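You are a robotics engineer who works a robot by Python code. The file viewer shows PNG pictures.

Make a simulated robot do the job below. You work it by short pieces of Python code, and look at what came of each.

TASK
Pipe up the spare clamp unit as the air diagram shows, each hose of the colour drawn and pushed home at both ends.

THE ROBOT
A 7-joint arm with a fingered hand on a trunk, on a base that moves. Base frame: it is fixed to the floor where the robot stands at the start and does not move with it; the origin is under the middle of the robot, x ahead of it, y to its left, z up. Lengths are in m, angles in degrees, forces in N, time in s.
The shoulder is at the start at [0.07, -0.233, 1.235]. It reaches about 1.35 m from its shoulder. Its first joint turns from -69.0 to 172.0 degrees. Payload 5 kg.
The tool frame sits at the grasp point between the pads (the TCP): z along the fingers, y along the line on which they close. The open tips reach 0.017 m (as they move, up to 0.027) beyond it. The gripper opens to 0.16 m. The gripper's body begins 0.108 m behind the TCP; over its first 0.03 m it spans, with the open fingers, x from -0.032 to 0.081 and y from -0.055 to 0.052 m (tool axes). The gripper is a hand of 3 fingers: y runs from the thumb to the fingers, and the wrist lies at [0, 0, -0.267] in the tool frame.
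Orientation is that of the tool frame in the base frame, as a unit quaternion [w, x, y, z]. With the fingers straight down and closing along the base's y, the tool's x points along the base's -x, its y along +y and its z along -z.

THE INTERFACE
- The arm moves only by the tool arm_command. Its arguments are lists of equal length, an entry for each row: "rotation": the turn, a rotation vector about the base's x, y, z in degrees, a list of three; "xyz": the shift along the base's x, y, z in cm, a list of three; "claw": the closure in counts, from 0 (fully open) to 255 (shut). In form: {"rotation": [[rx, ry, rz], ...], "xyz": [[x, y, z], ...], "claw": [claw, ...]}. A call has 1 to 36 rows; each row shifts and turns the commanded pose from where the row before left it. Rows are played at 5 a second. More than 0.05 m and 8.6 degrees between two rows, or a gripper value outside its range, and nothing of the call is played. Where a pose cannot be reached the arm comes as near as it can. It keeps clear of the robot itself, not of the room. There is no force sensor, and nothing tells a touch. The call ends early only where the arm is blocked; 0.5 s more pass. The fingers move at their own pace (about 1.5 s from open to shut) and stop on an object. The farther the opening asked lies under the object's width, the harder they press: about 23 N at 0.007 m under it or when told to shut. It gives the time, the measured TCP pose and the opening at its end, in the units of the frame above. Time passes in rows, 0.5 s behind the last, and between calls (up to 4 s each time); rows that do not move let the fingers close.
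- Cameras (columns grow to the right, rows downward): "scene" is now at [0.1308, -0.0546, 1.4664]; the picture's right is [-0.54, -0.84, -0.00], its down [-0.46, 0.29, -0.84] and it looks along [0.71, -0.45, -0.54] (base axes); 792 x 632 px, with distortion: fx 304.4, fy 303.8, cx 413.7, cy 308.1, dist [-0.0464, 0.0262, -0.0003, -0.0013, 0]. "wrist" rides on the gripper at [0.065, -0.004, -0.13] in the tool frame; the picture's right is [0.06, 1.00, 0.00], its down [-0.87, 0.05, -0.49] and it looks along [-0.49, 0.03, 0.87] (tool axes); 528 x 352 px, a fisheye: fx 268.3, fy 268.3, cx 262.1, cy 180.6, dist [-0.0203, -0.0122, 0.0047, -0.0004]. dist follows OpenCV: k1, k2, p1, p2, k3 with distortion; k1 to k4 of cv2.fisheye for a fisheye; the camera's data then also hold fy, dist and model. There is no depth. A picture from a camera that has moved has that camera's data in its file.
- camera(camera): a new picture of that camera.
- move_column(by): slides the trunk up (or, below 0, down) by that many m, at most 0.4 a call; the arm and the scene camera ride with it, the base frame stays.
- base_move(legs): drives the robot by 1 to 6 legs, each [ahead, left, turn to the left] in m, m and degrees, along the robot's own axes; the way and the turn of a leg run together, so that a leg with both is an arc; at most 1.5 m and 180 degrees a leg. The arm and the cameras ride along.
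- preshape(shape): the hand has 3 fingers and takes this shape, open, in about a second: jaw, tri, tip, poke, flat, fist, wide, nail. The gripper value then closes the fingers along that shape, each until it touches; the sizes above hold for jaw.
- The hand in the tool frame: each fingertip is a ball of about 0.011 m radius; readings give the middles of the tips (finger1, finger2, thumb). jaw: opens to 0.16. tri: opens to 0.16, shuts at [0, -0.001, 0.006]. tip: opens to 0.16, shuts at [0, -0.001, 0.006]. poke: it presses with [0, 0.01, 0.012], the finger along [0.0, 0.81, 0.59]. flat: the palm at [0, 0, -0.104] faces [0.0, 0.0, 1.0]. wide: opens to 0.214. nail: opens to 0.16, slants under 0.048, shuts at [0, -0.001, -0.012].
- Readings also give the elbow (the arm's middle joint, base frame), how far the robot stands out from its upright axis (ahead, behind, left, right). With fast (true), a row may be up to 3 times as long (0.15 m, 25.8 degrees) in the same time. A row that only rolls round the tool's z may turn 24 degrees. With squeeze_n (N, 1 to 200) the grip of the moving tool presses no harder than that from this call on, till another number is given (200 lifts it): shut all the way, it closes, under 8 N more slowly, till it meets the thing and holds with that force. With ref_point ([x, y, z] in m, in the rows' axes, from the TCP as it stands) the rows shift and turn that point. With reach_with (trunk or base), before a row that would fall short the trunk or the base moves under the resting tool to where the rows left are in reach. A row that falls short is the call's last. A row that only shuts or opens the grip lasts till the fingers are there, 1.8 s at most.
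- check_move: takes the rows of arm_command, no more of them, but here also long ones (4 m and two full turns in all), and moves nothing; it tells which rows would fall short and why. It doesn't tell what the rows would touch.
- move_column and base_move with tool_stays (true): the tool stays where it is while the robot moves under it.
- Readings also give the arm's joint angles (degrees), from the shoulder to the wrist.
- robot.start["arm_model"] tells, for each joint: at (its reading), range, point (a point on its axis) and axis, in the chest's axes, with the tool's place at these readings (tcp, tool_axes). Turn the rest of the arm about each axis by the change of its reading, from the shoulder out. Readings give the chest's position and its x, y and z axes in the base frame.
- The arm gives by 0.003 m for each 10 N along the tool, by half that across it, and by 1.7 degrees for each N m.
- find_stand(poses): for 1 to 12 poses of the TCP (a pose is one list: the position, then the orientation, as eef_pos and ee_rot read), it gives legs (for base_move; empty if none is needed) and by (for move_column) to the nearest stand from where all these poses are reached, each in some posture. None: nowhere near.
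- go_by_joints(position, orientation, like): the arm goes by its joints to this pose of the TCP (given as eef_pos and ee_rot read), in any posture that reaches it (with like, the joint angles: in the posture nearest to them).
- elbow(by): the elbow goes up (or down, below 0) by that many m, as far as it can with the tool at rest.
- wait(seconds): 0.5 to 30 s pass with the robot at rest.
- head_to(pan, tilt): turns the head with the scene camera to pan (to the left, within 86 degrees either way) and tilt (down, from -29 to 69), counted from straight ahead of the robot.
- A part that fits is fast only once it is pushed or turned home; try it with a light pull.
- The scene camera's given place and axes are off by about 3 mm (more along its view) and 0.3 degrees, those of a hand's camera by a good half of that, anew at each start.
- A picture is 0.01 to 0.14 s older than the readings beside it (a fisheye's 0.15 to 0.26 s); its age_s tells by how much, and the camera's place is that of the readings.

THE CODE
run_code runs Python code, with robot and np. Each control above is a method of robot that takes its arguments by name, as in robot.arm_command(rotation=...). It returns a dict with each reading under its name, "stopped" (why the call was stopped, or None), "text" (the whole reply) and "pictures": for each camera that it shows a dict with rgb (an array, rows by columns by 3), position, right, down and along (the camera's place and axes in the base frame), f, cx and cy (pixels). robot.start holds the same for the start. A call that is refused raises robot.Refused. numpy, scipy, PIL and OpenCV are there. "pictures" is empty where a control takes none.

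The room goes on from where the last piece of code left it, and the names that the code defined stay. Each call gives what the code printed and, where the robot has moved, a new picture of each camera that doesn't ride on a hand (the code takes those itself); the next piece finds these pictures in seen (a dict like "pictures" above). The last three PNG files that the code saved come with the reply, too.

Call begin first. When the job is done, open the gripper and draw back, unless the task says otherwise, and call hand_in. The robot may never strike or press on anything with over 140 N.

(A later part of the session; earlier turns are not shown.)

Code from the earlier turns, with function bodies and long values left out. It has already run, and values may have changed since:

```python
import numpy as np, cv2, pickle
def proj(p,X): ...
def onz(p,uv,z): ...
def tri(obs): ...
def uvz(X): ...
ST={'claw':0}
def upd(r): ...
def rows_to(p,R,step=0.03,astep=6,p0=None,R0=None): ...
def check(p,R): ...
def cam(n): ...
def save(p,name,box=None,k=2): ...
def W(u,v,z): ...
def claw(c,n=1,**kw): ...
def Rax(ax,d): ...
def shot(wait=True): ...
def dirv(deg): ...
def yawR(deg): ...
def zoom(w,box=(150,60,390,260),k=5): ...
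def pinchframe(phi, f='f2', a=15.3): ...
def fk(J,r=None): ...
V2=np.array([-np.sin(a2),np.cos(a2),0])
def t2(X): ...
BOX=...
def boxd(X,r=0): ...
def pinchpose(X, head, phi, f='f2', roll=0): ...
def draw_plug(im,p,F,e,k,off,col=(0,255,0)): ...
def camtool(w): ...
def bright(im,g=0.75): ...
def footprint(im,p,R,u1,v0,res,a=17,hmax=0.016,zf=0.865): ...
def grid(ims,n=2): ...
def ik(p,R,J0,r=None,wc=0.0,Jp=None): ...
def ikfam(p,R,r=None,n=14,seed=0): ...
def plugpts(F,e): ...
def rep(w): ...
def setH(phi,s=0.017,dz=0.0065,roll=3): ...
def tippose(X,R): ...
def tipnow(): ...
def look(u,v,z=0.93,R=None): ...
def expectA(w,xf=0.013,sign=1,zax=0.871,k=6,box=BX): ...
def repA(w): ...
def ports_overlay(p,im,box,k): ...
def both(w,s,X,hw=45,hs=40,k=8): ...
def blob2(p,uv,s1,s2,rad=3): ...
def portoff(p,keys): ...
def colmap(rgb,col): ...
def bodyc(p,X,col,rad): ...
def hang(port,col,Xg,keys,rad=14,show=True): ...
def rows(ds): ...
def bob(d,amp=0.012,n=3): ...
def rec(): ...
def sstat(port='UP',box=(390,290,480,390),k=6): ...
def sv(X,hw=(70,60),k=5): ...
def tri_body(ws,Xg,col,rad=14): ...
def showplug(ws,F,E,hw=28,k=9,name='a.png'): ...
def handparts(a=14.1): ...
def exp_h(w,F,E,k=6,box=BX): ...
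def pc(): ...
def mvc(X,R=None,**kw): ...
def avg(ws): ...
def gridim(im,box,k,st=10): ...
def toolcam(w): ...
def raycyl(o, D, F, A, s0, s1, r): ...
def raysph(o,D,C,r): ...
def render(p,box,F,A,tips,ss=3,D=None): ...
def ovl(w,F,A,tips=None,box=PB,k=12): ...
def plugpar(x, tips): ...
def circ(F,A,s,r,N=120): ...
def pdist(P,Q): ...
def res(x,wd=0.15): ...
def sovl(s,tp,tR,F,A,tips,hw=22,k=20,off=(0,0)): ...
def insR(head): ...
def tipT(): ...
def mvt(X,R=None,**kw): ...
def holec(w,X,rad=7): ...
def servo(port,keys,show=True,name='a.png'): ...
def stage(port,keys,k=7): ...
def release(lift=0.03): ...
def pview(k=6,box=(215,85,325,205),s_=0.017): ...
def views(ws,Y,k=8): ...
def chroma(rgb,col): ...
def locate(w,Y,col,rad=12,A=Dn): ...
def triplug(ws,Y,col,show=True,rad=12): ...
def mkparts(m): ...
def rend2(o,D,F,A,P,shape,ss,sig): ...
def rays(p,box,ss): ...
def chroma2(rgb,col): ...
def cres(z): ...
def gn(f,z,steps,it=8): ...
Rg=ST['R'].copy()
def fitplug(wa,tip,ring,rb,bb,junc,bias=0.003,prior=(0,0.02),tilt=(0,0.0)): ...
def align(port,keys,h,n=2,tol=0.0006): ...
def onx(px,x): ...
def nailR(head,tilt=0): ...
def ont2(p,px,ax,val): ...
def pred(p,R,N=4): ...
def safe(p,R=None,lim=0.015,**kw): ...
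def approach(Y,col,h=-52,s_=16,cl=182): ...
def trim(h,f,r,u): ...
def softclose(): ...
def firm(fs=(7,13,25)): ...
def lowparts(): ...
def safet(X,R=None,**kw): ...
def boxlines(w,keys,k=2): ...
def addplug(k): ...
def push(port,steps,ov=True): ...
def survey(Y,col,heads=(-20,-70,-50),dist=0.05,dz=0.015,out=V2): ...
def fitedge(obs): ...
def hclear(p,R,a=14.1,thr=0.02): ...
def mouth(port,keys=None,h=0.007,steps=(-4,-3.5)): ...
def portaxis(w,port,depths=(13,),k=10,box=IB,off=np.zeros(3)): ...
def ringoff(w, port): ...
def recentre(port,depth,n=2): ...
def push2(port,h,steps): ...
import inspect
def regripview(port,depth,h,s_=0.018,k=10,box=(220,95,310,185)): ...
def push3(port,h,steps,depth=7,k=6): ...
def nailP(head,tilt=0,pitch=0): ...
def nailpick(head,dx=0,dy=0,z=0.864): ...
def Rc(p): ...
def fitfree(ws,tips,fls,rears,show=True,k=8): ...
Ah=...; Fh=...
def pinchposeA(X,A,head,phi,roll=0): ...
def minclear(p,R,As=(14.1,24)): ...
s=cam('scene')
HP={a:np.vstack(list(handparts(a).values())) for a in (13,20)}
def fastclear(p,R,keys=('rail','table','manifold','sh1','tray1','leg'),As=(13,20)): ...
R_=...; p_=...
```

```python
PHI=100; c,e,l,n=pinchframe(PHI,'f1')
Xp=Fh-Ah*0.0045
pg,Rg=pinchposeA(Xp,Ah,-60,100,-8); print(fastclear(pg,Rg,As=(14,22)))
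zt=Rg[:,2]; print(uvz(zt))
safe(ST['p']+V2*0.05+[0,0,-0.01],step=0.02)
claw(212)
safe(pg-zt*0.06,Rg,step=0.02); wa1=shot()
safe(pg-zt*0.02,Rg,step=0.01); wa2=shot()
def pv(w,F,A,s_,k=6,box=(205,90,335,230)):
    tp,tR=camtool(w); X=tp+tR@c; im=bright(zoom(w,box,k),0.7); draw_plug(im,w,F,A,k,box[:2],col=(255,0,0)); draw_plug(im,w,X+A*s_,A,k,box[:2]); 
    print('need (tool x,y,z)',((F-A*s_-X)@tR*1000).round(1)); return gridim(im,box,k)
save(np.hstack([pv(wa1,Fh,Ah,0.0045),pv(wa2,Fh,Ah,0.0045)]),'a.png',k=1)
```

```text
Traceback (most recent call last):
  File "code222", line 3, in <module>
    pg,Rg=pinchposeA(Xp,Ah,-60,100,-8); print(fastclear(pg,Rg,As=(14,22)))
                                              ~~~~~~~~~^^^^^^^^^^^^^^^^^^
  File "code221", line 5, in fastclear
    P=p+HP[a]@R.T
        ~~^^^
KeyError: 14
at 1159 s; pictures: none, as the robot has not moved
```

```python
for a in (14,22,25,32): HP[a]=np.vstack(list(handparts(a).values()))
print(fastclear(pg,Rg,As=(14,22)),fastclear(pg,Rg,As=(25,)))
zt=Rg[:,2]; print(uvz(zt))
safe(ST['p']+V2*0.05+[0,0,-0.01],step=0.02)
claw(216)
safe(pg-zt*0.06,Rg,step=0.02); wa1=shot()
safe(pg-zt*0.02,Rg,step=0.01); wa2=shot()
def pv(w,F,A,s_,k=6,box=(205,90,335,230)):
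    tp,tR=camtool(w); X=tp+tR@c; im=bright(zoom(w,box,k),0.7); draw_plug(im,w,F,A,k,box[:2],col=(255,0,0)); draw_plug(im,w,X+A*s_,A,k,box[:2]); 
    print('need (tool x,y,z)',((F-A*s_-X)@tR*1000).round(1)); return gridim(im,box,k)
save(np.hstack([pv(wa1,Fh,Ah,0.0045),pv(wa2,Fh,Ah,0.0045)]),'a.png',k=1)
```

```text
6.194712964390951 5.167722017530639
[ 0.6053 -0.7617 -0.2313]
at [ 0.7484 -0.1802  0.801 ] err mm [ 0.8 -1.1 -1.4] deg 0.2 w 0.0416 J [101.1, 60.5, -124.9, 144.2, -40.6, -30.8, 50.7]
claw 216 w 0.0258 [[0.0144, 0.0227, 0.0061], [-0.0156, 0.0237, 0.006], [-0.0005, -0.0243, 0.0055]]
at [ 0.7359 -0.2177  0.8018] err mm [-0.9  2.2  1.5] deg 0.4 w 0.0262 J [72.6, 66.2, -139.8, 137.3, 52.2, -18.4, -4.1]
pred {'h_rail': 0.018} [  72.   61. -138.  133.   53.  -21.   -1.]
at [ 0.7486 -0.2578  0.7922] err mm [ 0.5 -0.7  1.1] deg 0.3 w 0.0262 J [64.0, 63.6, -127.4, 133.6, 48.5, -21.1, -3.2]
need (tool x,y,z) [ 0.1 -2.7 61.3]
need (tool x,y,z) [ 1. -2. 18.]
at 1167 s; pictures: scene, a.png
```

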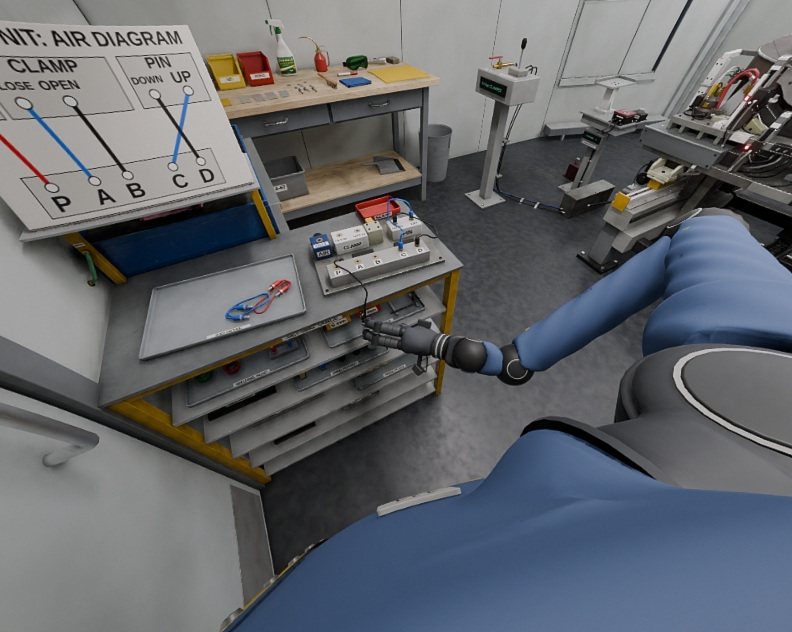

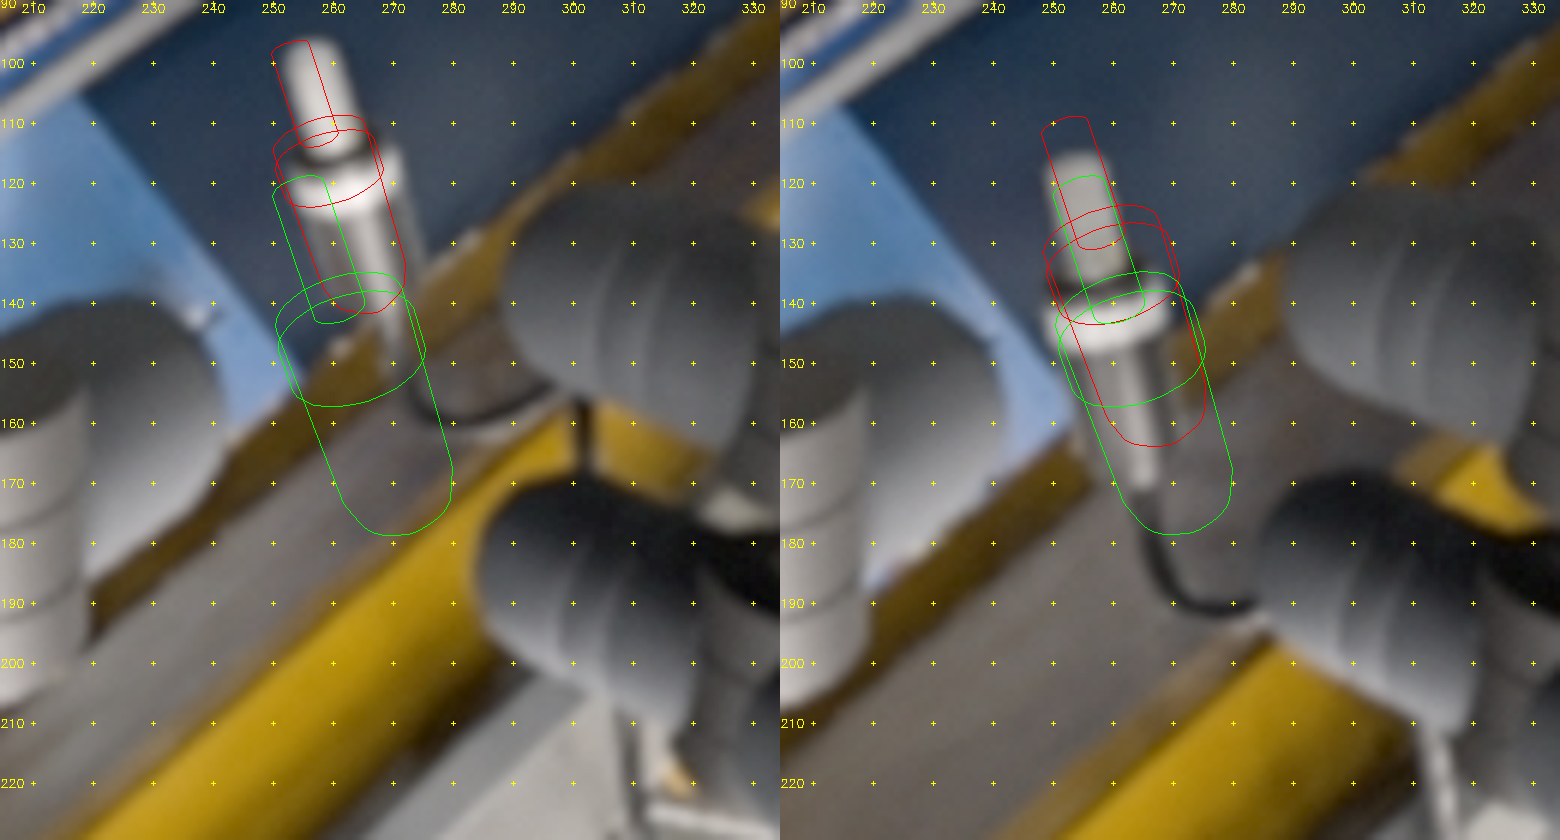

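```python
safe(pg-zt*0.09,Rg,step=0.015)
PHI=30; c,e,l,n=pinchframe(PHI,'f1')
p_,R_=pinchpose(W(0.76,0.13,0.86),-60,30,'f1')
safe(p_,R_,step=0.02)
print(ST['r']['elbow'])
```

```text
at [ 0.7279 -0.192   0.8069] err mm [-0.3 -0.  -0.4] deg 0.3 w 0.0262 J [55.5, 72.9, -121.4, 138.0, 45.2, -14.5, -6.6]
at [ 0.7352 -0.186   0.8222] err mm [-17.1 -24.6 -45.9] deg 35.4 w 0.0262 J [52.2, 77.8, -105.9, 144.2, 23.8, -29.6, 0.5]
[0.299, 0.345, 1.1279]
at 1169 s; pictures: scene
```

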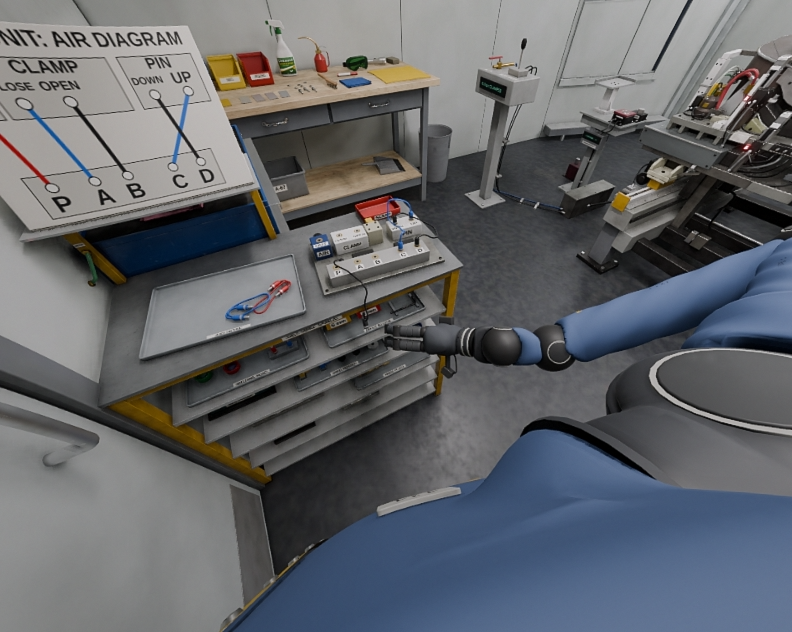

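```python
r=upd(robot.elbow(by=0.25)); print(r['text'])
p_,R_=pinchpose(W(0.80,0.07,0.93),-60,25,'f1'); print(check(p_,R_))
```

```text
time: 1171.7
eef_pos: [0.7351, -0.1858, 0.8219]
ee_rot: [0.514, 0.709, 0.461, -0.146]
gripper_width: 0.0262
shape: tip
fingertips: [[0.0148, 0.0234, 0.0056], [-0.0156, 0.0237, 0.006], [-0.0001, -0.0249, 0.0036]]
joint angles: [82.4, 72.2, -142.5, 144.2, 35.9, -29.3, 0.1]
elbow: [0.288, 0.2729, 1.1751]
out of reach, approached as far as the arm can: row 1
trunk travel left (down, up): [-0.619, 0.321]
robot x, y, heading: [1.0901, 0.2495, -110.4]
stands out: [0.563, 0.28, 0.28, 0.858]
chest position: [1.0827, 0.2515, 1.229]
chest axes: [[-0.3462, -0.9382, -0.0023], [0.9382, -0.3462, 0.0052], [-0.0056, -0.0004, 1.0]]
head pan, tilt: [-24.9, 49.9]
would fall short: row 1, 2, 3, 4, 5, 6 (row 1: joint 4 at its end (1 is at the shoulder); short by 0.021 m and 6.0 degrees; the last pose is in reach with the trunk moved by 0.05 m; with reach_with the robot looks for a place from which the rows are in reach)
fingertips at the last pose, as now bent (base frame): [[0.793, -0.228, 0.932], [0.783, -0.254, 0.943], [0.744, -0.227, 0.929]]
at 1172 s; pictures: scene
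```

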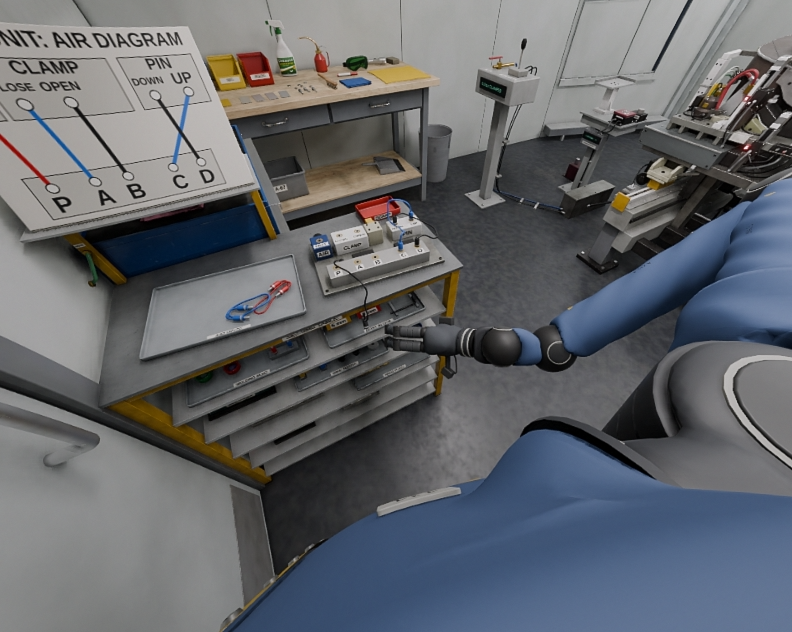

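```python
p_,R_=pinchpose(W(0.90,0.10,0.84),-60,20,'f1'); t_=check(p_,R_); print(t_)
if 'every row' in t_:
    safe(p_,R_,step=0.02); print(ST['r']['elbow'])
```

```text
would fall short: row 1, 2, 3, 4, 5, 6 (row 1: joint 4 at its end (1 is at the shoulder); short by 0.024 m and 7.0 degrees; another posture of the arm reaches the last pose; with reach_with the robot looks for a place from which the rows are in reach)
fingertips at the last pose, as now bent (base frame): [[0.898, -0.237, 0.841], [0.888, -0.264, 0.85], [0.848, -0.236, 0.839]]
at 1172 s; pictures: scene
```

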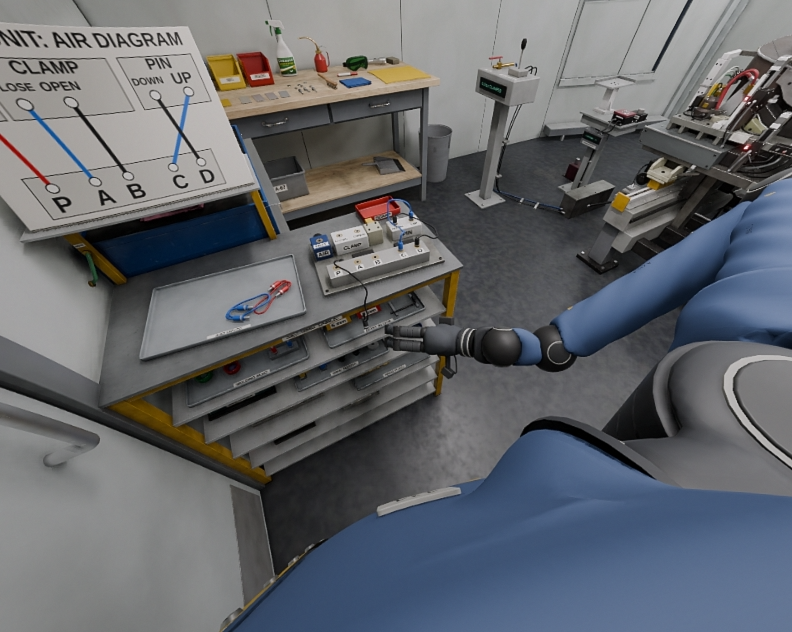

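```python
P_,t_,R__=fk(ST['r']['joint angles']); print([uvz(x).round(3) for x in P_])
def checkpath(poses):
    sp,sR=ST['p'].copy(),ST['R'].copy(); RO=[];XY=[]
    for p,R in poses:
        ro,xy=rows_to(p,R,0.05,8); RO+=ro; XY+=xy; ST['p'],ST['R']=np.array(p),R
    ST['p'],ST['R']=sp,sR
    return robot.check_move(rotation=RO,xyz=XY,claw=[ST['claw']]*len(RO))['text'].split('\n')[0]
print(uvz(ST['p']))
for P in [(0.76,0.07,0.78),(0.70,0.07,0.78),(0.70,0.06,0.90),(0.66,0.06,0.80)]:
    p_,R_=pinchpose(W(*P),-60,25,'f1'); print(P,checkpath([(p_,ST['R']),(p_,R_)]),fastclear(p_,R_,As=(22,)),fastclear(p_,ST['R'],As=(22,)))
```

```text
[array([0.777, 0.563, 1.23 ]), array([0.689, 0.561, 1.229]), array([0.529, 0.506, 1.223]), array([0.165, 0.361, 1.174]), array([0.525, 0.335, 0.947]), array([0.606, 0.289, 0.939]), array([0.637, 0.25 , 0.915])]
[0.752  0.0965 0.8219]
(0.76, 0.07, 0.78) every row is in reach 48.811719262325774 49.435690495033924
(0.7, 0.07, 0.78) every row is in reach 53.36203221152521 53.9575582626686
(0.7, 0.06, 0.9) would fall short: row 1, 2, 4, 5, 6, 7, 8, 9 (row 1: joint 4 at its end (1 is at the shoulder); short by 0.025 m and 0.0 degrees; another posture of the arm reaches the last pose; with reach_with the robot looks for a place from which the rows are in reach) 52.174902573644836 43.72599657197777
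(0.66, 0.06, 0.8) every row is in reach 43.00450141338728 45.45557034522477
at 1172 s; pictures: scene
```

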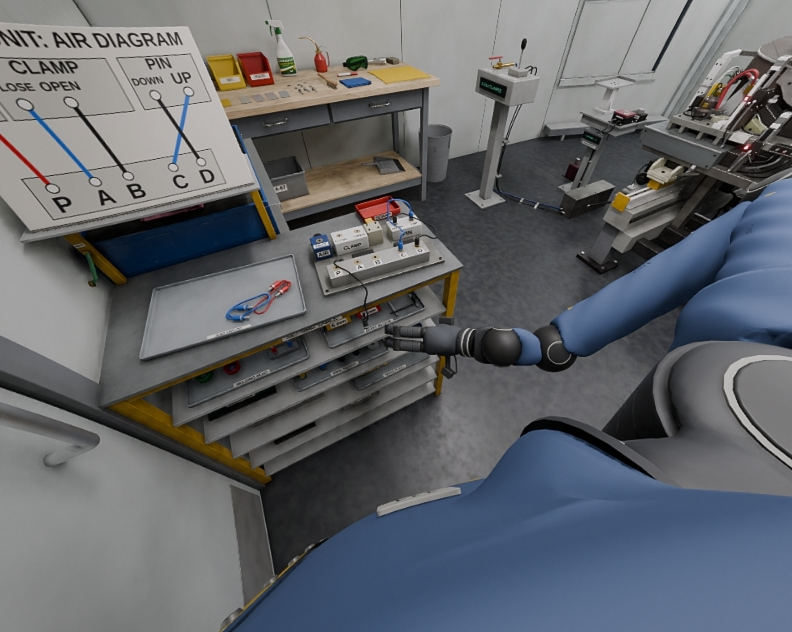

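```python
p_,R_=pinchpose(W(0.70,0.07,0.78),-60,25,'f1')
safe(p_,ST['R'],step=0.02); safe(p_,R_,step=0.02)
p2,R2=W(0.72,0.06,0.90),yawR(5); p3=W(0.80,-0.02,0.98)
t_=checkpath([(W(0.70,0.07,0.80),R2),(p2,R2),(p3,R2)]); print(t_)
if 'every' in t_:
    safe(W(0.70,0.07,0.80),R2); safe(p2,R2); safe(p3,R2); wv1=shot(); save(wv1['rgb'],'a.png',k=2)
```

```text
at [ 0.6739 -0.195   0.7891] err mm [-0.7  0.9  1.3] deg 0.1 w 0.0262 J [73.0, 79.1, -128.3, 137.5, 25.4, -20.7, 5.3]
at [ 0.6741 -0.1951  0.7868] err mm [-0.5  0.8 -1. ] deg 0.4 w 0.0262 J [95.7, 63.2, -116.3, 139.7, -52.4, -30.0, 64.3]
every row is in reach
at [ 0.6763 -0.1907  0.801 ] err mm [-0.6  0.7  1. ] deg 0.1 w 0.0262 J [103.1, 47.2, -116.6, 130.7, -71.6, -4.3, 77.0]
at [ 0.6932 -0.2097  0.8967] err mm [ 1.3 -1.6 -3.3] deg 0.2 w 0.0262 J [113.0, 44.5, -116.1, 131.9, -72.5, 5.6, 80.7]
at [ 0.7366 -0.3125  0.9802] err mm [-0.4 -0.7  0.2] deg 0.1 w 0.0262 J [119.5, 33.9, -114.7, 120.3, -71.7, 17.0, 79.9]
at 1180 s; pictures: scene, a.png
```

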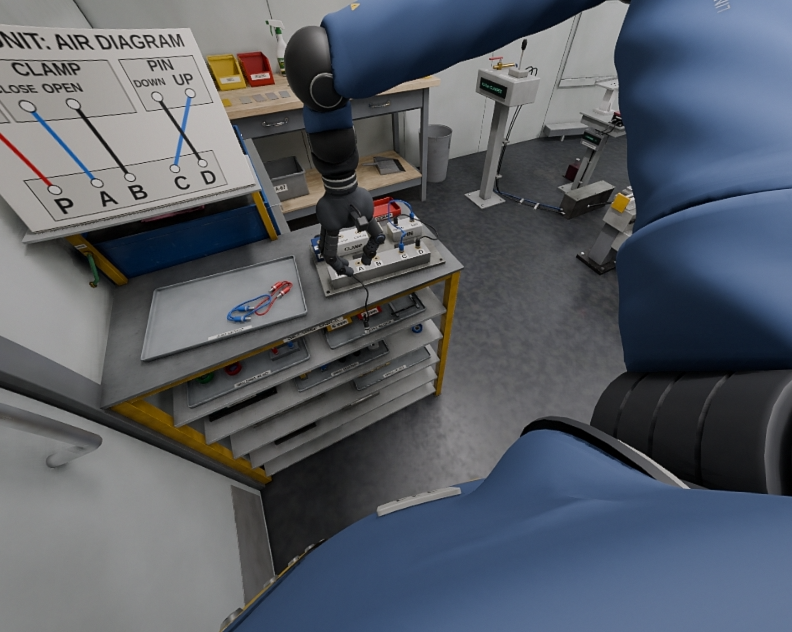

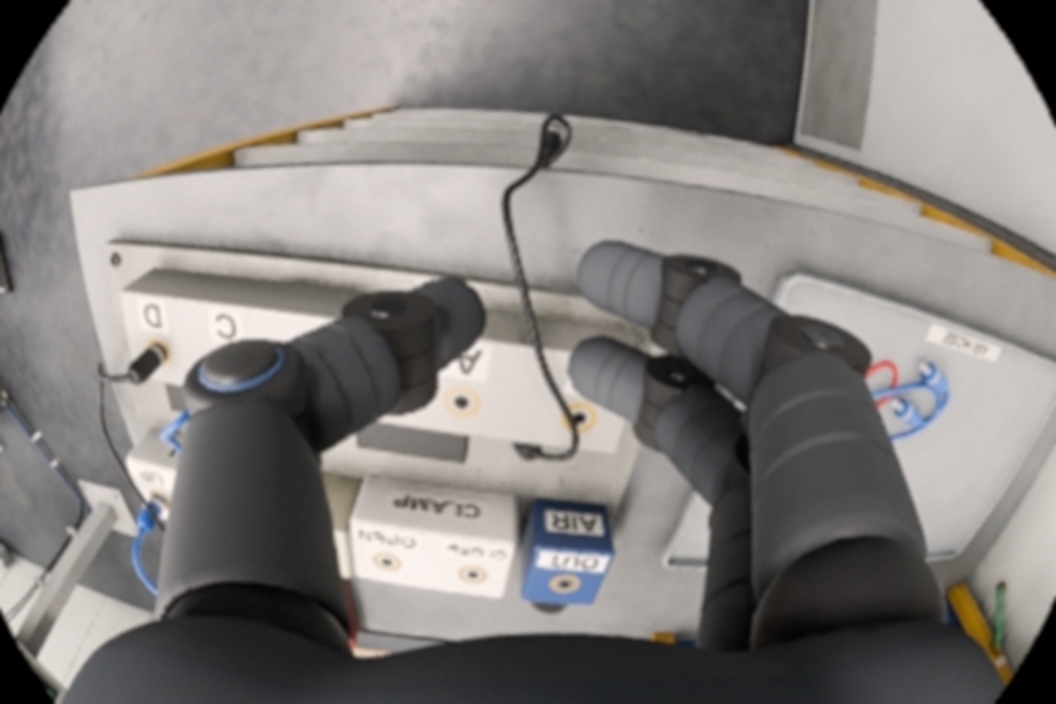

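```python
safe(W(0.755,-0.13,0.99),R2); wv2=shot()
safe(W(0.875,-0.13,0.99),R2); wv3=shot()
b2=(240,0,380,160); b3=(150,0,290,160)
save(np.hstack([gridim(zoom(wv2,b2,6),b2,6),gridim(zoom(wv3,b3,6),b3,6)]),'a.png',k=1)
b1=(230,40,330,240); save(gridim(zoom(wv1,b1,5),b1,5),'b.png',k=1)
```

```text
at [ 0.6536 -0.3977  0.9918] err mm [-1.2 -0.   1.8] deg 0.4 w 0.0262 J [119.2, 33.5, -118.4, 105.2, -72.9, 20.0, 65.3]
at [ 0.7648 -0.4393  0.9879] err mm [-1.7  2.3 -2.1] deg 0.2 w 0.0262 J [116.8, 23.3, -114.7, 102.1, -72.1, 20.9, 72.9]
at 1183 s; pictures: scene, a.png, b.png
```

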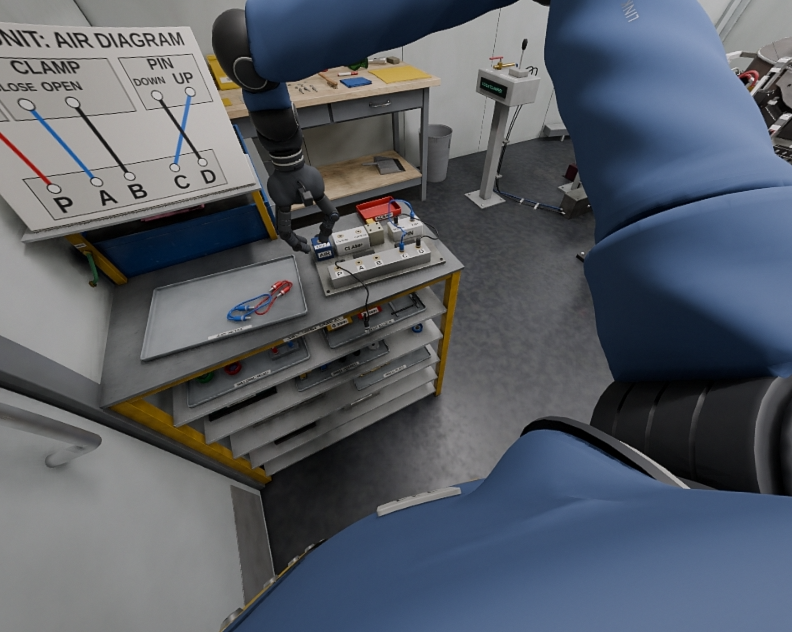

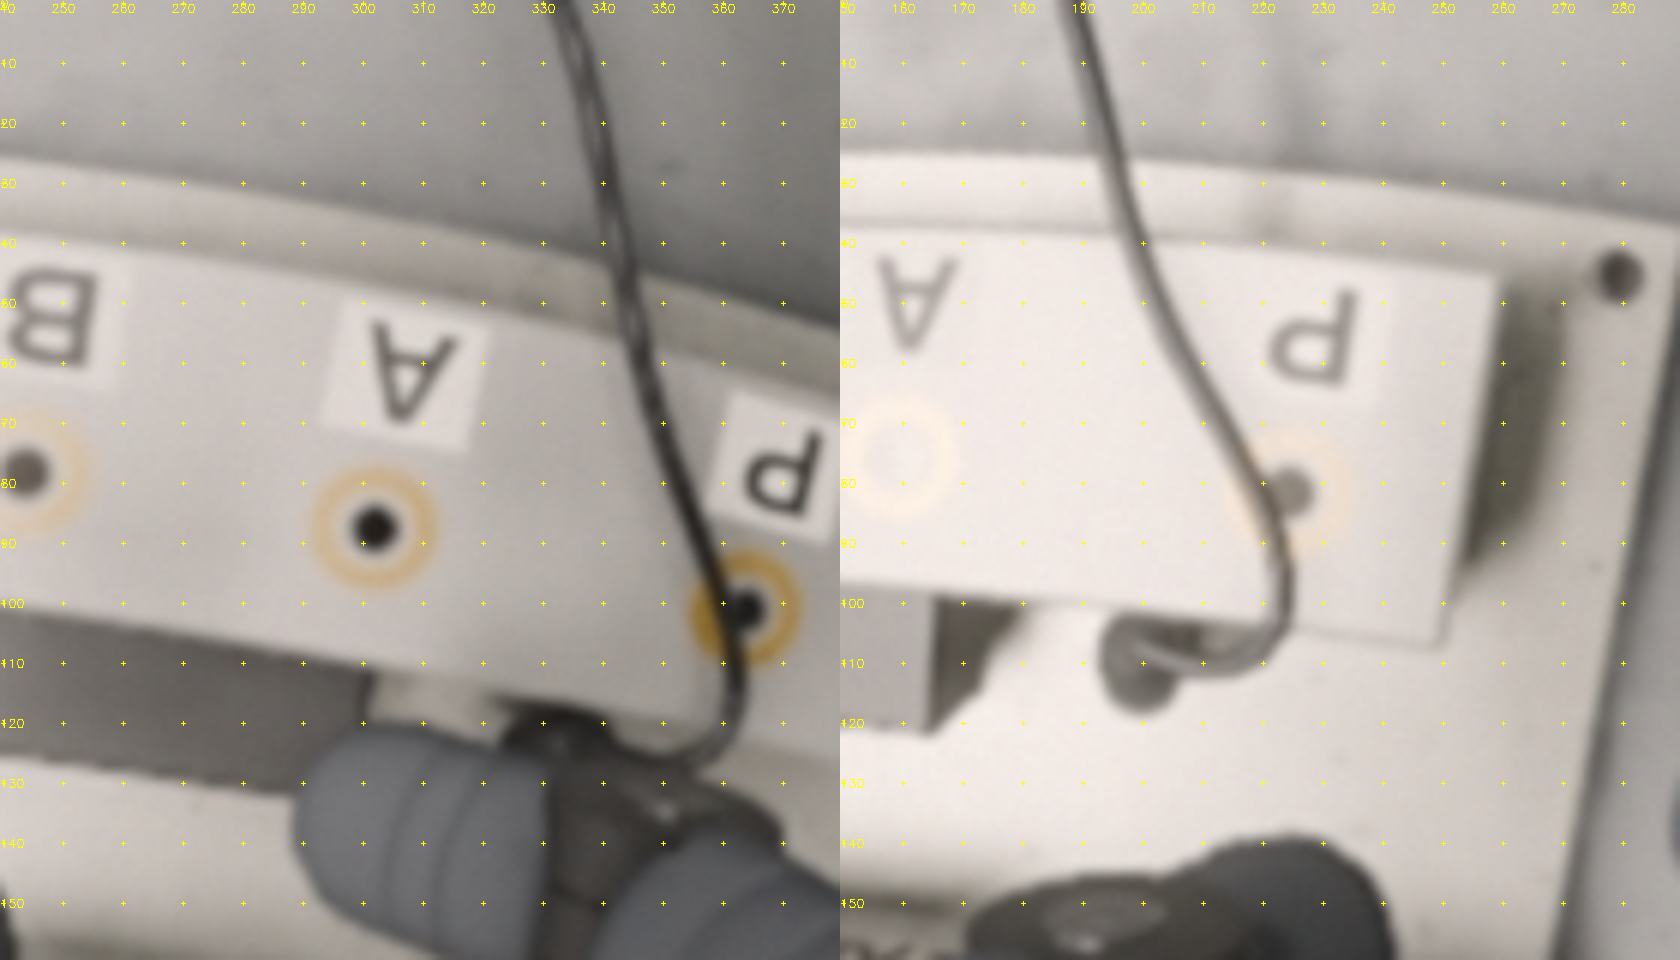

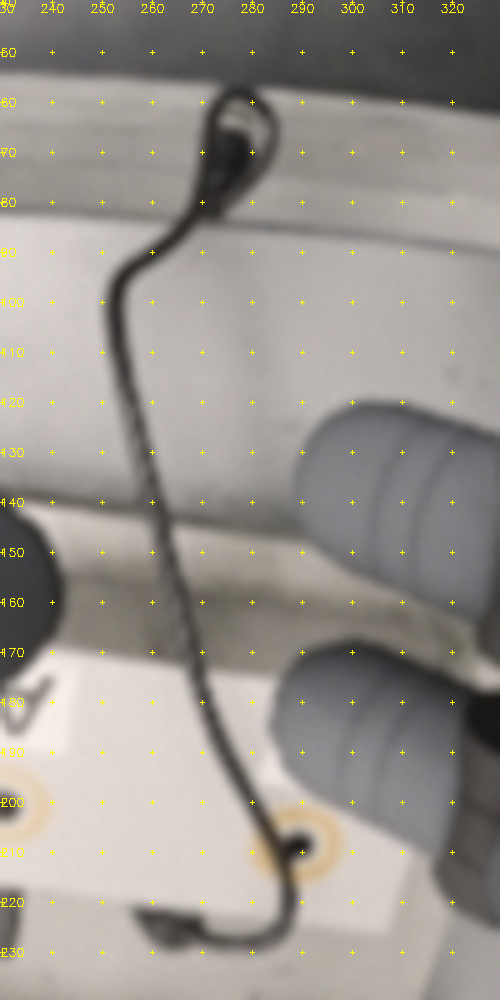

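```python
def dens(P,n=200):
    P=np.array(P,float); d=np.r_[0,np.cumsum(np.linalg.norm(np.diff(P,axis=0),axis=1))]; t=np.linspace(0,d[-1],n); return np.c_[np.interp(t,d,P[:,0]),np.interp(t,d,P[:,1])]
def curve3(wA,PA,others,zr=(0.86,0.95)):
    out=[]
    for q in PA:
        best=None
        for z in np.arange(zr[0],zr[1],0.0005):
            X=onz(wA,np.array(q,float),z); er=sum(np.linalg.norm(dens(P)-proj(w_,X),axis=1).min()**2 for w_,P in others)
            if best is None or er<best[0]: best=(er,X)
        out.append(best[1]); print(q,uvz(best[1]).round(4),round(best[0]**.5,1))
    return np.array(out)
P1=[(269,82),(263,88),(255,93),(252.5,100),(254,113),(258,130),(262,145),(265,160),(269,175),(273,186),(280,200),(286,211),(287.5,220),(284,227),(275,228)]
P2=[(333.5,0),(339,20),(342.5,40),(346,60),(352,80),(359.5,100),(362,112),(360,122),(353,127)]
P3=[(188,0),(193.5,20),(198.5,40),(207,60),(219,80),(223,92),(223,102),(218,109),(208,110)]
Hc=curve3(wv3,P3,[(wv2,P2),(wv1,P1)])
s=cam('scene'); bs=(330,255,390,335); save(gridim(zoom(s,bs,11),bs,11),'a.png',k=1)
```

```text
(188, 0) [ 0.8008 -0.0331  0.912 ] 0.5
(193.5, 20) [ 0.8073 -0.0499  0.9105] 0.4
(198.5, 40) [ 0.8136 -0.0663  0.911 ] 0.7
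(207, 60) [ 0.8224 -0.0822  0.911 ] 1.0
(219, 80) [ 0.8336 -0.0979  0.9095] 0.1
(223, 92) [ 0.8381 -0.1074  0.91  ] 0.4
(223, 102) [ 0.8389 -0.116   0.909 ] 0.7
(218, 109) [ 0.835  -0.1232  0.9065] 0.1
(208, 110) [ 0.8282 -0.1224  0.916 ] 5.5
at 1183 s; pictures: a.png
```

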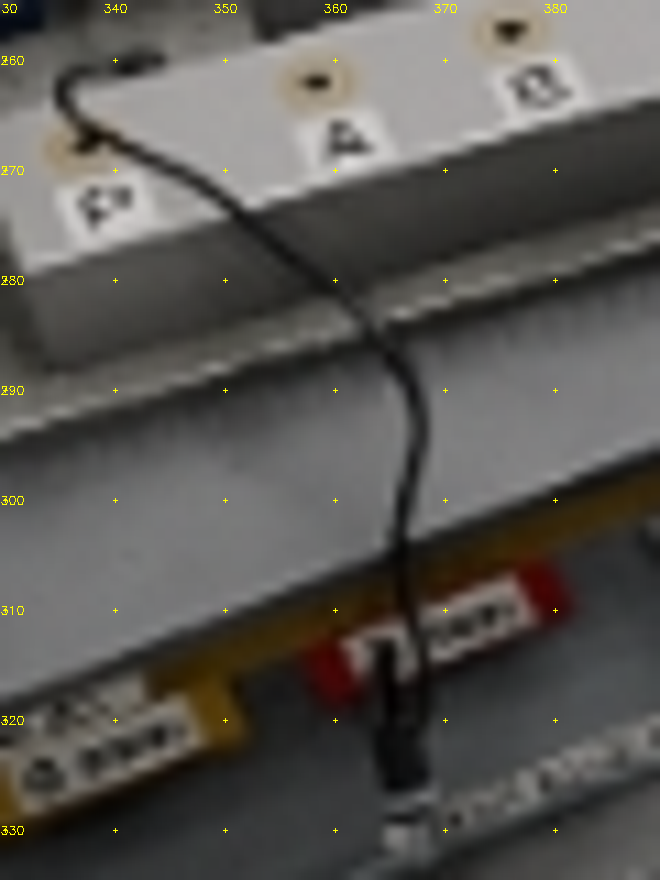

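```python
safe(W(0.78,0.0,1.0),R2); safe(W(0.73,0.07,0.90),R2); safe(W(0.72,0.075,0.81),R2)
Y=Fh-Ah*0.013
ws=survey(Y,'black',heads=(-75,-20,-45),dist=0.06,dz=0.005)
ims=[]
for w_ in ws:
    q=proj(w_,Y).astype(int); box=(q[0]-35,q[1]-40,q[0]+45,q[1]+75); im=bright(zoom(w_,box,7),0.6); draw_plug(im,w_,Fh,Ah,7,box[:2]); ims.append(gridim(im,box,7))
save(np.hstack(ims),'a.png',k=1)
```

```text
at [ 0.7263 -0.2842  0.9991] err mm [ 0.6  1.7 -0.9] deg 0.4 w 0.0262 J [123.9, 35.9, -117.3, 124.0, -69.9, 18.4, 81.0]
at [ 0.7058 -0.2034  0.902 ] err mm [ 0.9 -1.   2. ] deg 0.3 w 0.0262 J [118.4, 41.8, -122.1, 133.5, -67.2, 6.5, 83.3]
at [ 0.6976 -0.1944  0.8105] err mm [ 0.2 -0.3  0.5] deg 0.4 w 0.0262 J [109.5, 41.9, -125.1, 131.5, -64.4, -3.1, 81.0]
at [ 0.7588 -0.2267  0.7989] err mm [-1.7 -1.2 -0.7] deg 0.3 w 0.0262 J [101.3, 39.4, -125.5, 142.7, -58.3, -45.7, 107.3]
pred {'h_table': 0.02} [ 100.   62. -123.  132.  -39.   -7.   19.]
at [ 0.7206 -0.2211  0.8006] err mm [0.6 1.8 1. ] deg 0.1 w 0.0262 J [100.3, 62.3, -121.5, 132.5, -39.9, -7.5, 20.7]
at [ 0.7318 -0.2329  0.7991] err mm [ 0.1 -1.5 -0.5] deg 0.2 w 0.0262 J [97.2, 58.8, -120.3, 137.5, -40.9, -27.1, 48.0]
at 1195 s; pictures: scene, a.png
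```

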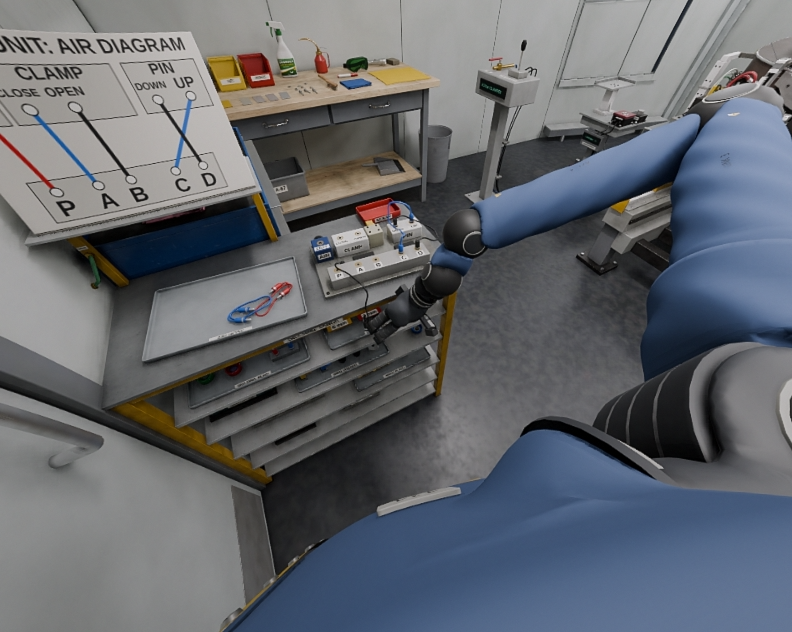

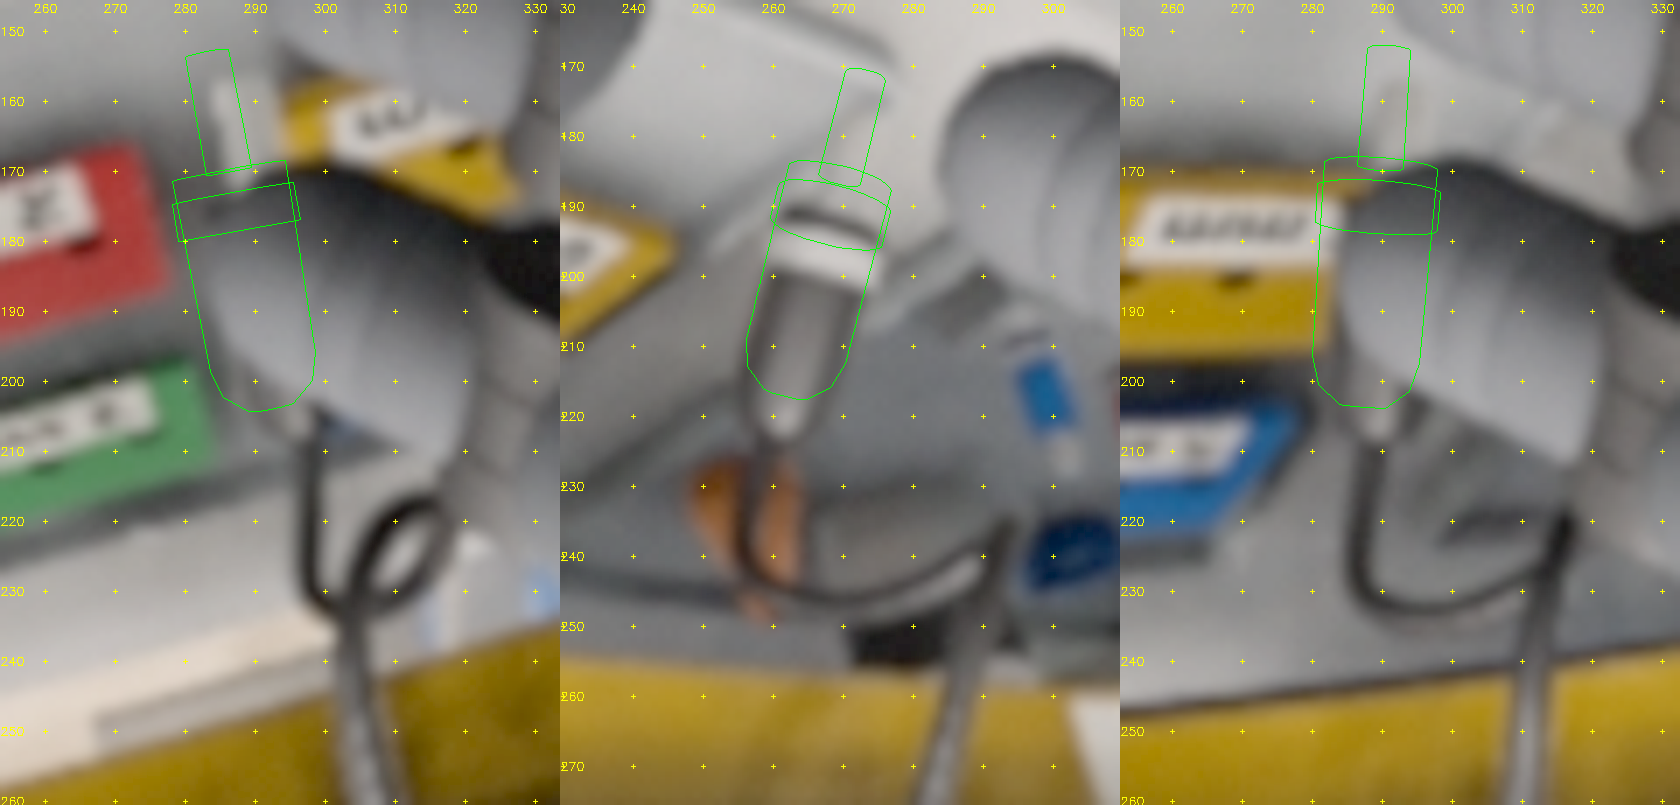

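```python
Fh,Ah=fitfree(ws,[(287.5,157),(272.5,175),(292.5,157)],[(290.5,174),(268.5,191.5),(291.5,174)],[(297,209),(261,223),(289,209)])
K,r_=tri([(w_,np.array(q,float)) for w_,q in zip(ws,[(316,217),(293.5,235),(316.5,217)])]); print('kink',uvz(K),r_)
K2,r_=tri([(w_,np.array(q,float)) for w_,q in zip(ws,[(298,229),(257,242),(287,229)])]); print('bend',uvz(K2),r_)
def triposeA(X,A,head,lean=0):
    # plug axis along tool +x through (0,0,5.5 mm); hand points along 'head'
    x=np.array(A); z=dirv(head); z=z-x*(z@x); z/=np.linalg.norm(z); R=np.stack([x,np.cross(z,x),z],1); R=Rax(R[:,1],lean)@R
    return X-R@np.array([0,-0.001,0.0055]),R
for head in (-90,-75,-60):
  for s_ in (0.003,0.006):
    p_,R_=triposeA(Fh-Ah*s_,Ah,head); f2=p_+R_@np.array([-0.015,0.022,0.006]); f2k=p_+R_@np.array([-0.015,0.045,-0.003])
    print(head,s_,round(fastclear(p_,R_,As=(14,25)),1),uvz(-R_[:,2]).round(2),uvz(f2).round(3),uvz(f2k).round(3),checkpath([(p_-R_[:,2]*0.05,R_),(p_,R_)]))
```

```text
T [0.8124 0.0256 0.7659] [array([-0.4, -0.7]), array([0.1, 0.7]), array([-0.2,  0.1])] 
F [0.8115 0.0181 0.7774] [array([ 0.1, -0.2]), array([ 0.2, -0.3]), array([-0.3,  0.5])] 
B [0.8096 0.004  0.8005] [array([-0.2, -0.6]), array([ 0.1, -0.1]), array([-0.1,  0.7])] 0.0408338321181054
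F [0.8111 0.0185 0.7782] [ 0.8101 -0.0438  0.7782] A [ 0.0562  0.5436 -0.8375] tilt 33.12553245231783 rms 0.5589397106384923
kink [0.8164 0.0246 0.8194] [array([-1.1, -0.6]), array([-1.1, -0.5]), array([2. , 1.1])]
bend [ 0.8064 -0.0019  0.8147] [array([ 0.1, -0.2]), array([ 0.2, -0.7]), array([-0.2,  1. ])]
-90 0.003 9.9 [-0.04  0.84  0.54] [0.833 0.008 0.795] [0.856 0.016 0.801] would fall short: row 4, 5, 6 (row 4: joint 3, 4 at its end (1 is at the shoulder); short by 0.007 m and 6.0 degrees; another posture of the arm reaches the last pose; with reach_with the robot looks for a place from which the rows are in reach)
-90 0.006 7.3 [-0.04  0.84  0.54] [0.833 0.007 0.797] [0.856 0.014 0.803] would fall short: row 4, 5, 6 (row 4: joint 3, 4 at its end (1 is at the shoulder); short by 0.007 m and 6.0 degrees; another posture of the arm reaches the last pose; with reach_with the robot looks for a place from which the rows are in reach)
-75 0.003 12.7 [-0.33  0.8   0.5 ] [0.832 0.014 0.798] [0.851 0.027 0.808] every row is in reach
-75 0.006 9.8 [-0.33  0.8   0.5 ] [0.832 0.012 0.801] [0.85  0.025 0.81 ] would fall short: row 4 (row 4: joint 4 at its end (1 is at the shoulder); short by 0.003 m and 3.0 degrees; another posture of the arm reaches the last pose; with reach_with the robot looks for a place from which the rows are in reach)
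-60 0.003 13.9 [-0.59  0.7   0.41] [0.829 0.019 0.801] [0.842 0.036 0.813] every row is in reach
-60 0.006 11.0 [-0.59  0.7   0.41] [0.829 0.017 0.804] [0.842 0.034 0.816] every row is in reach
at 1195 s; pictures: scene, a.png
```

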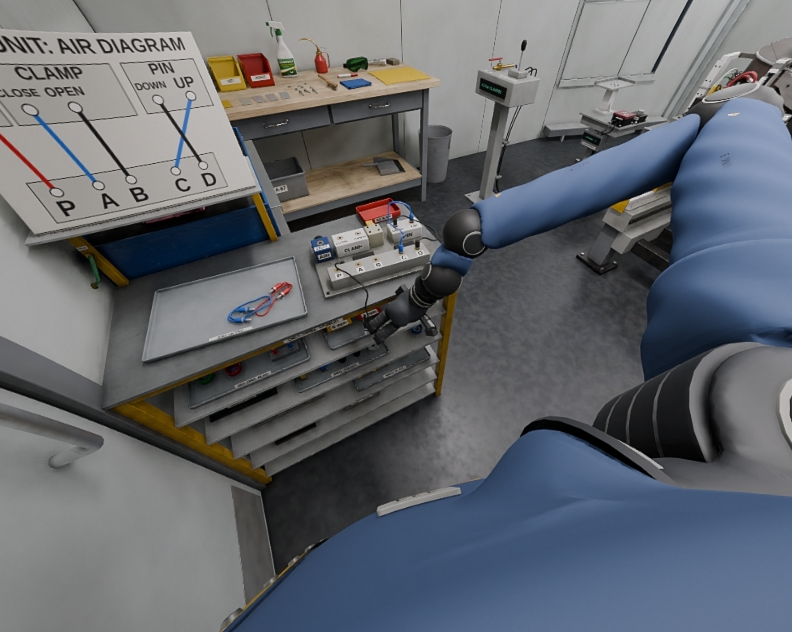

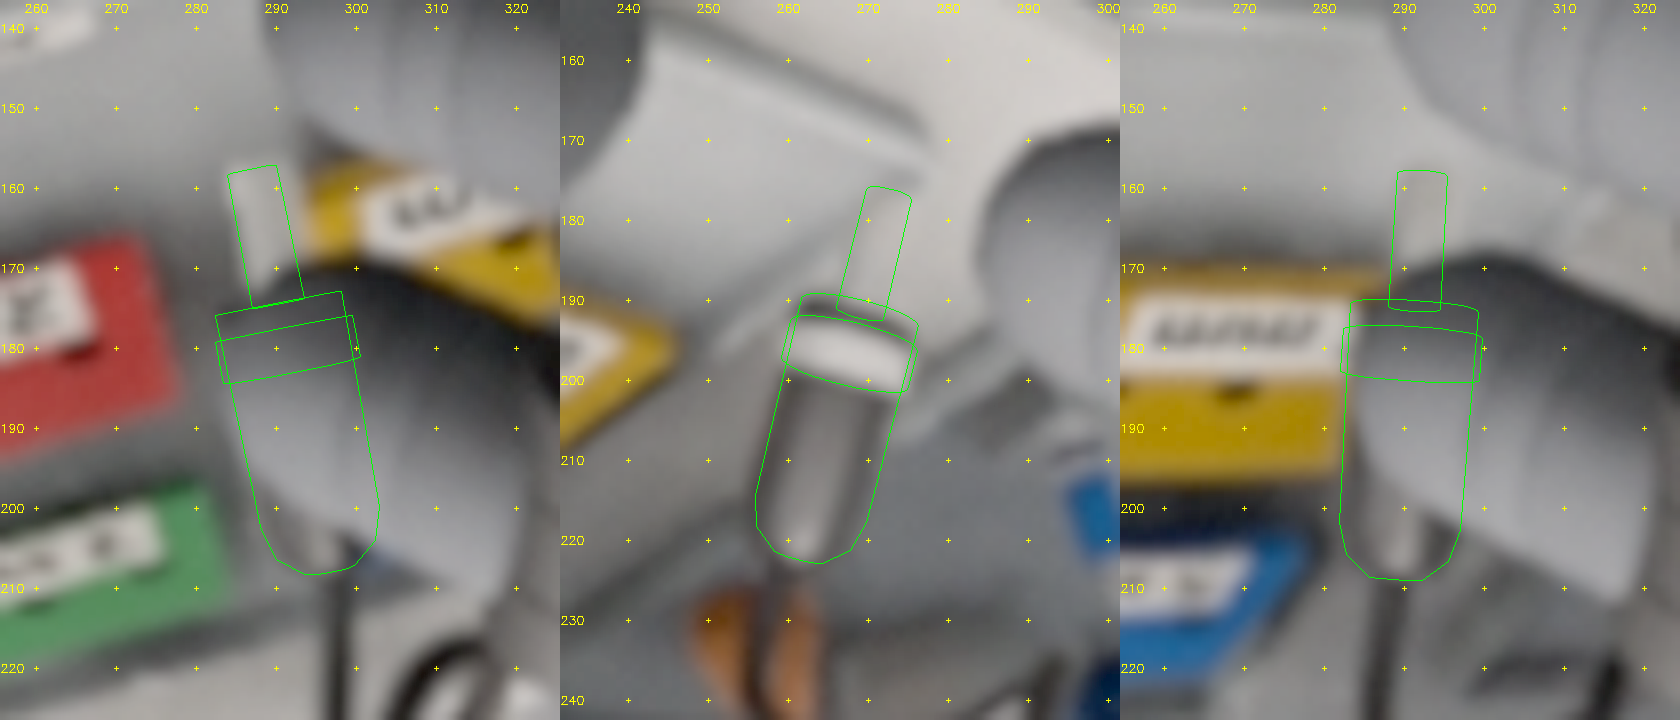

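```python
r=upd(robot.move_column(by=0.10,tool_stays=True)); print(r['joint angles'],r['chest position'],uvz(ST['p']))
pg,Rg=triposeA(Fh-Ah*0.005,Ah,-70)
print(checkpath([(pg+V2*0.05+[0,0,-0.008],Rg),(pg,Rg)]))
claw(208)
safe(ST['p']+V2*0.02+[0,0,-0.015],step=0.02)
safe(pg+V2*0.05+[0,0,-0.008],Rg,step=0.02); wa1=shot()
safe(pg+V2*0.015+[0,0,-0.003],Rg,step=0.01); wa2=shot()
c=np.array([0,-0.001,0.0055])
save(np.hstack([pv(wa1,Fh,Ah,0.005),pv(wa2,Fh,Ah,0.005)]),'a.png',k=1)
```

```text
[87.8, 56.9, -124.0, 131.5, -29.5, -31.6, 36.9] [1.0822, 0.2501, 1.3342] [0.7657 0.0515 0.7977]
every row is in reach
claw 208 w 0.0295 [[0.0153, 0.0251, 0.0059], [-0.0158, 0.0247, 0.0057], [-0.0004, -0.0256, 0.0054]]
at [ 0.738  -0.2118  0.7839] err mm [0.4 2.2 0.9] deg 0.0 w 0.0298 J [85.3, 57.6, -124.4, 132.4, -27.4, -34.0, 34.7]
at [ 0.7745 -0.2314  0.7787] err mm [-0.7 -1.5  1.4] deg 0.2 w 0.0299 J [50.7, 55.6, -120.7, 130.9, 52.6, -39.8, -32.6]
at [ 0.7653 -0.264   0.7817] err mm [ 0.4 -0.6 -0.6] deg 0.4 w 0.0299 J [53.9, 55.1, -120.1, 128.8, 48.1, -40.7, -27.3]
need (tool x,y,z) [-29.8 -11.2  34.4]
need (tool x,y,z) [-10.9  -2.8   9.7]
at 1202 s; pictures: scene, a.png
```

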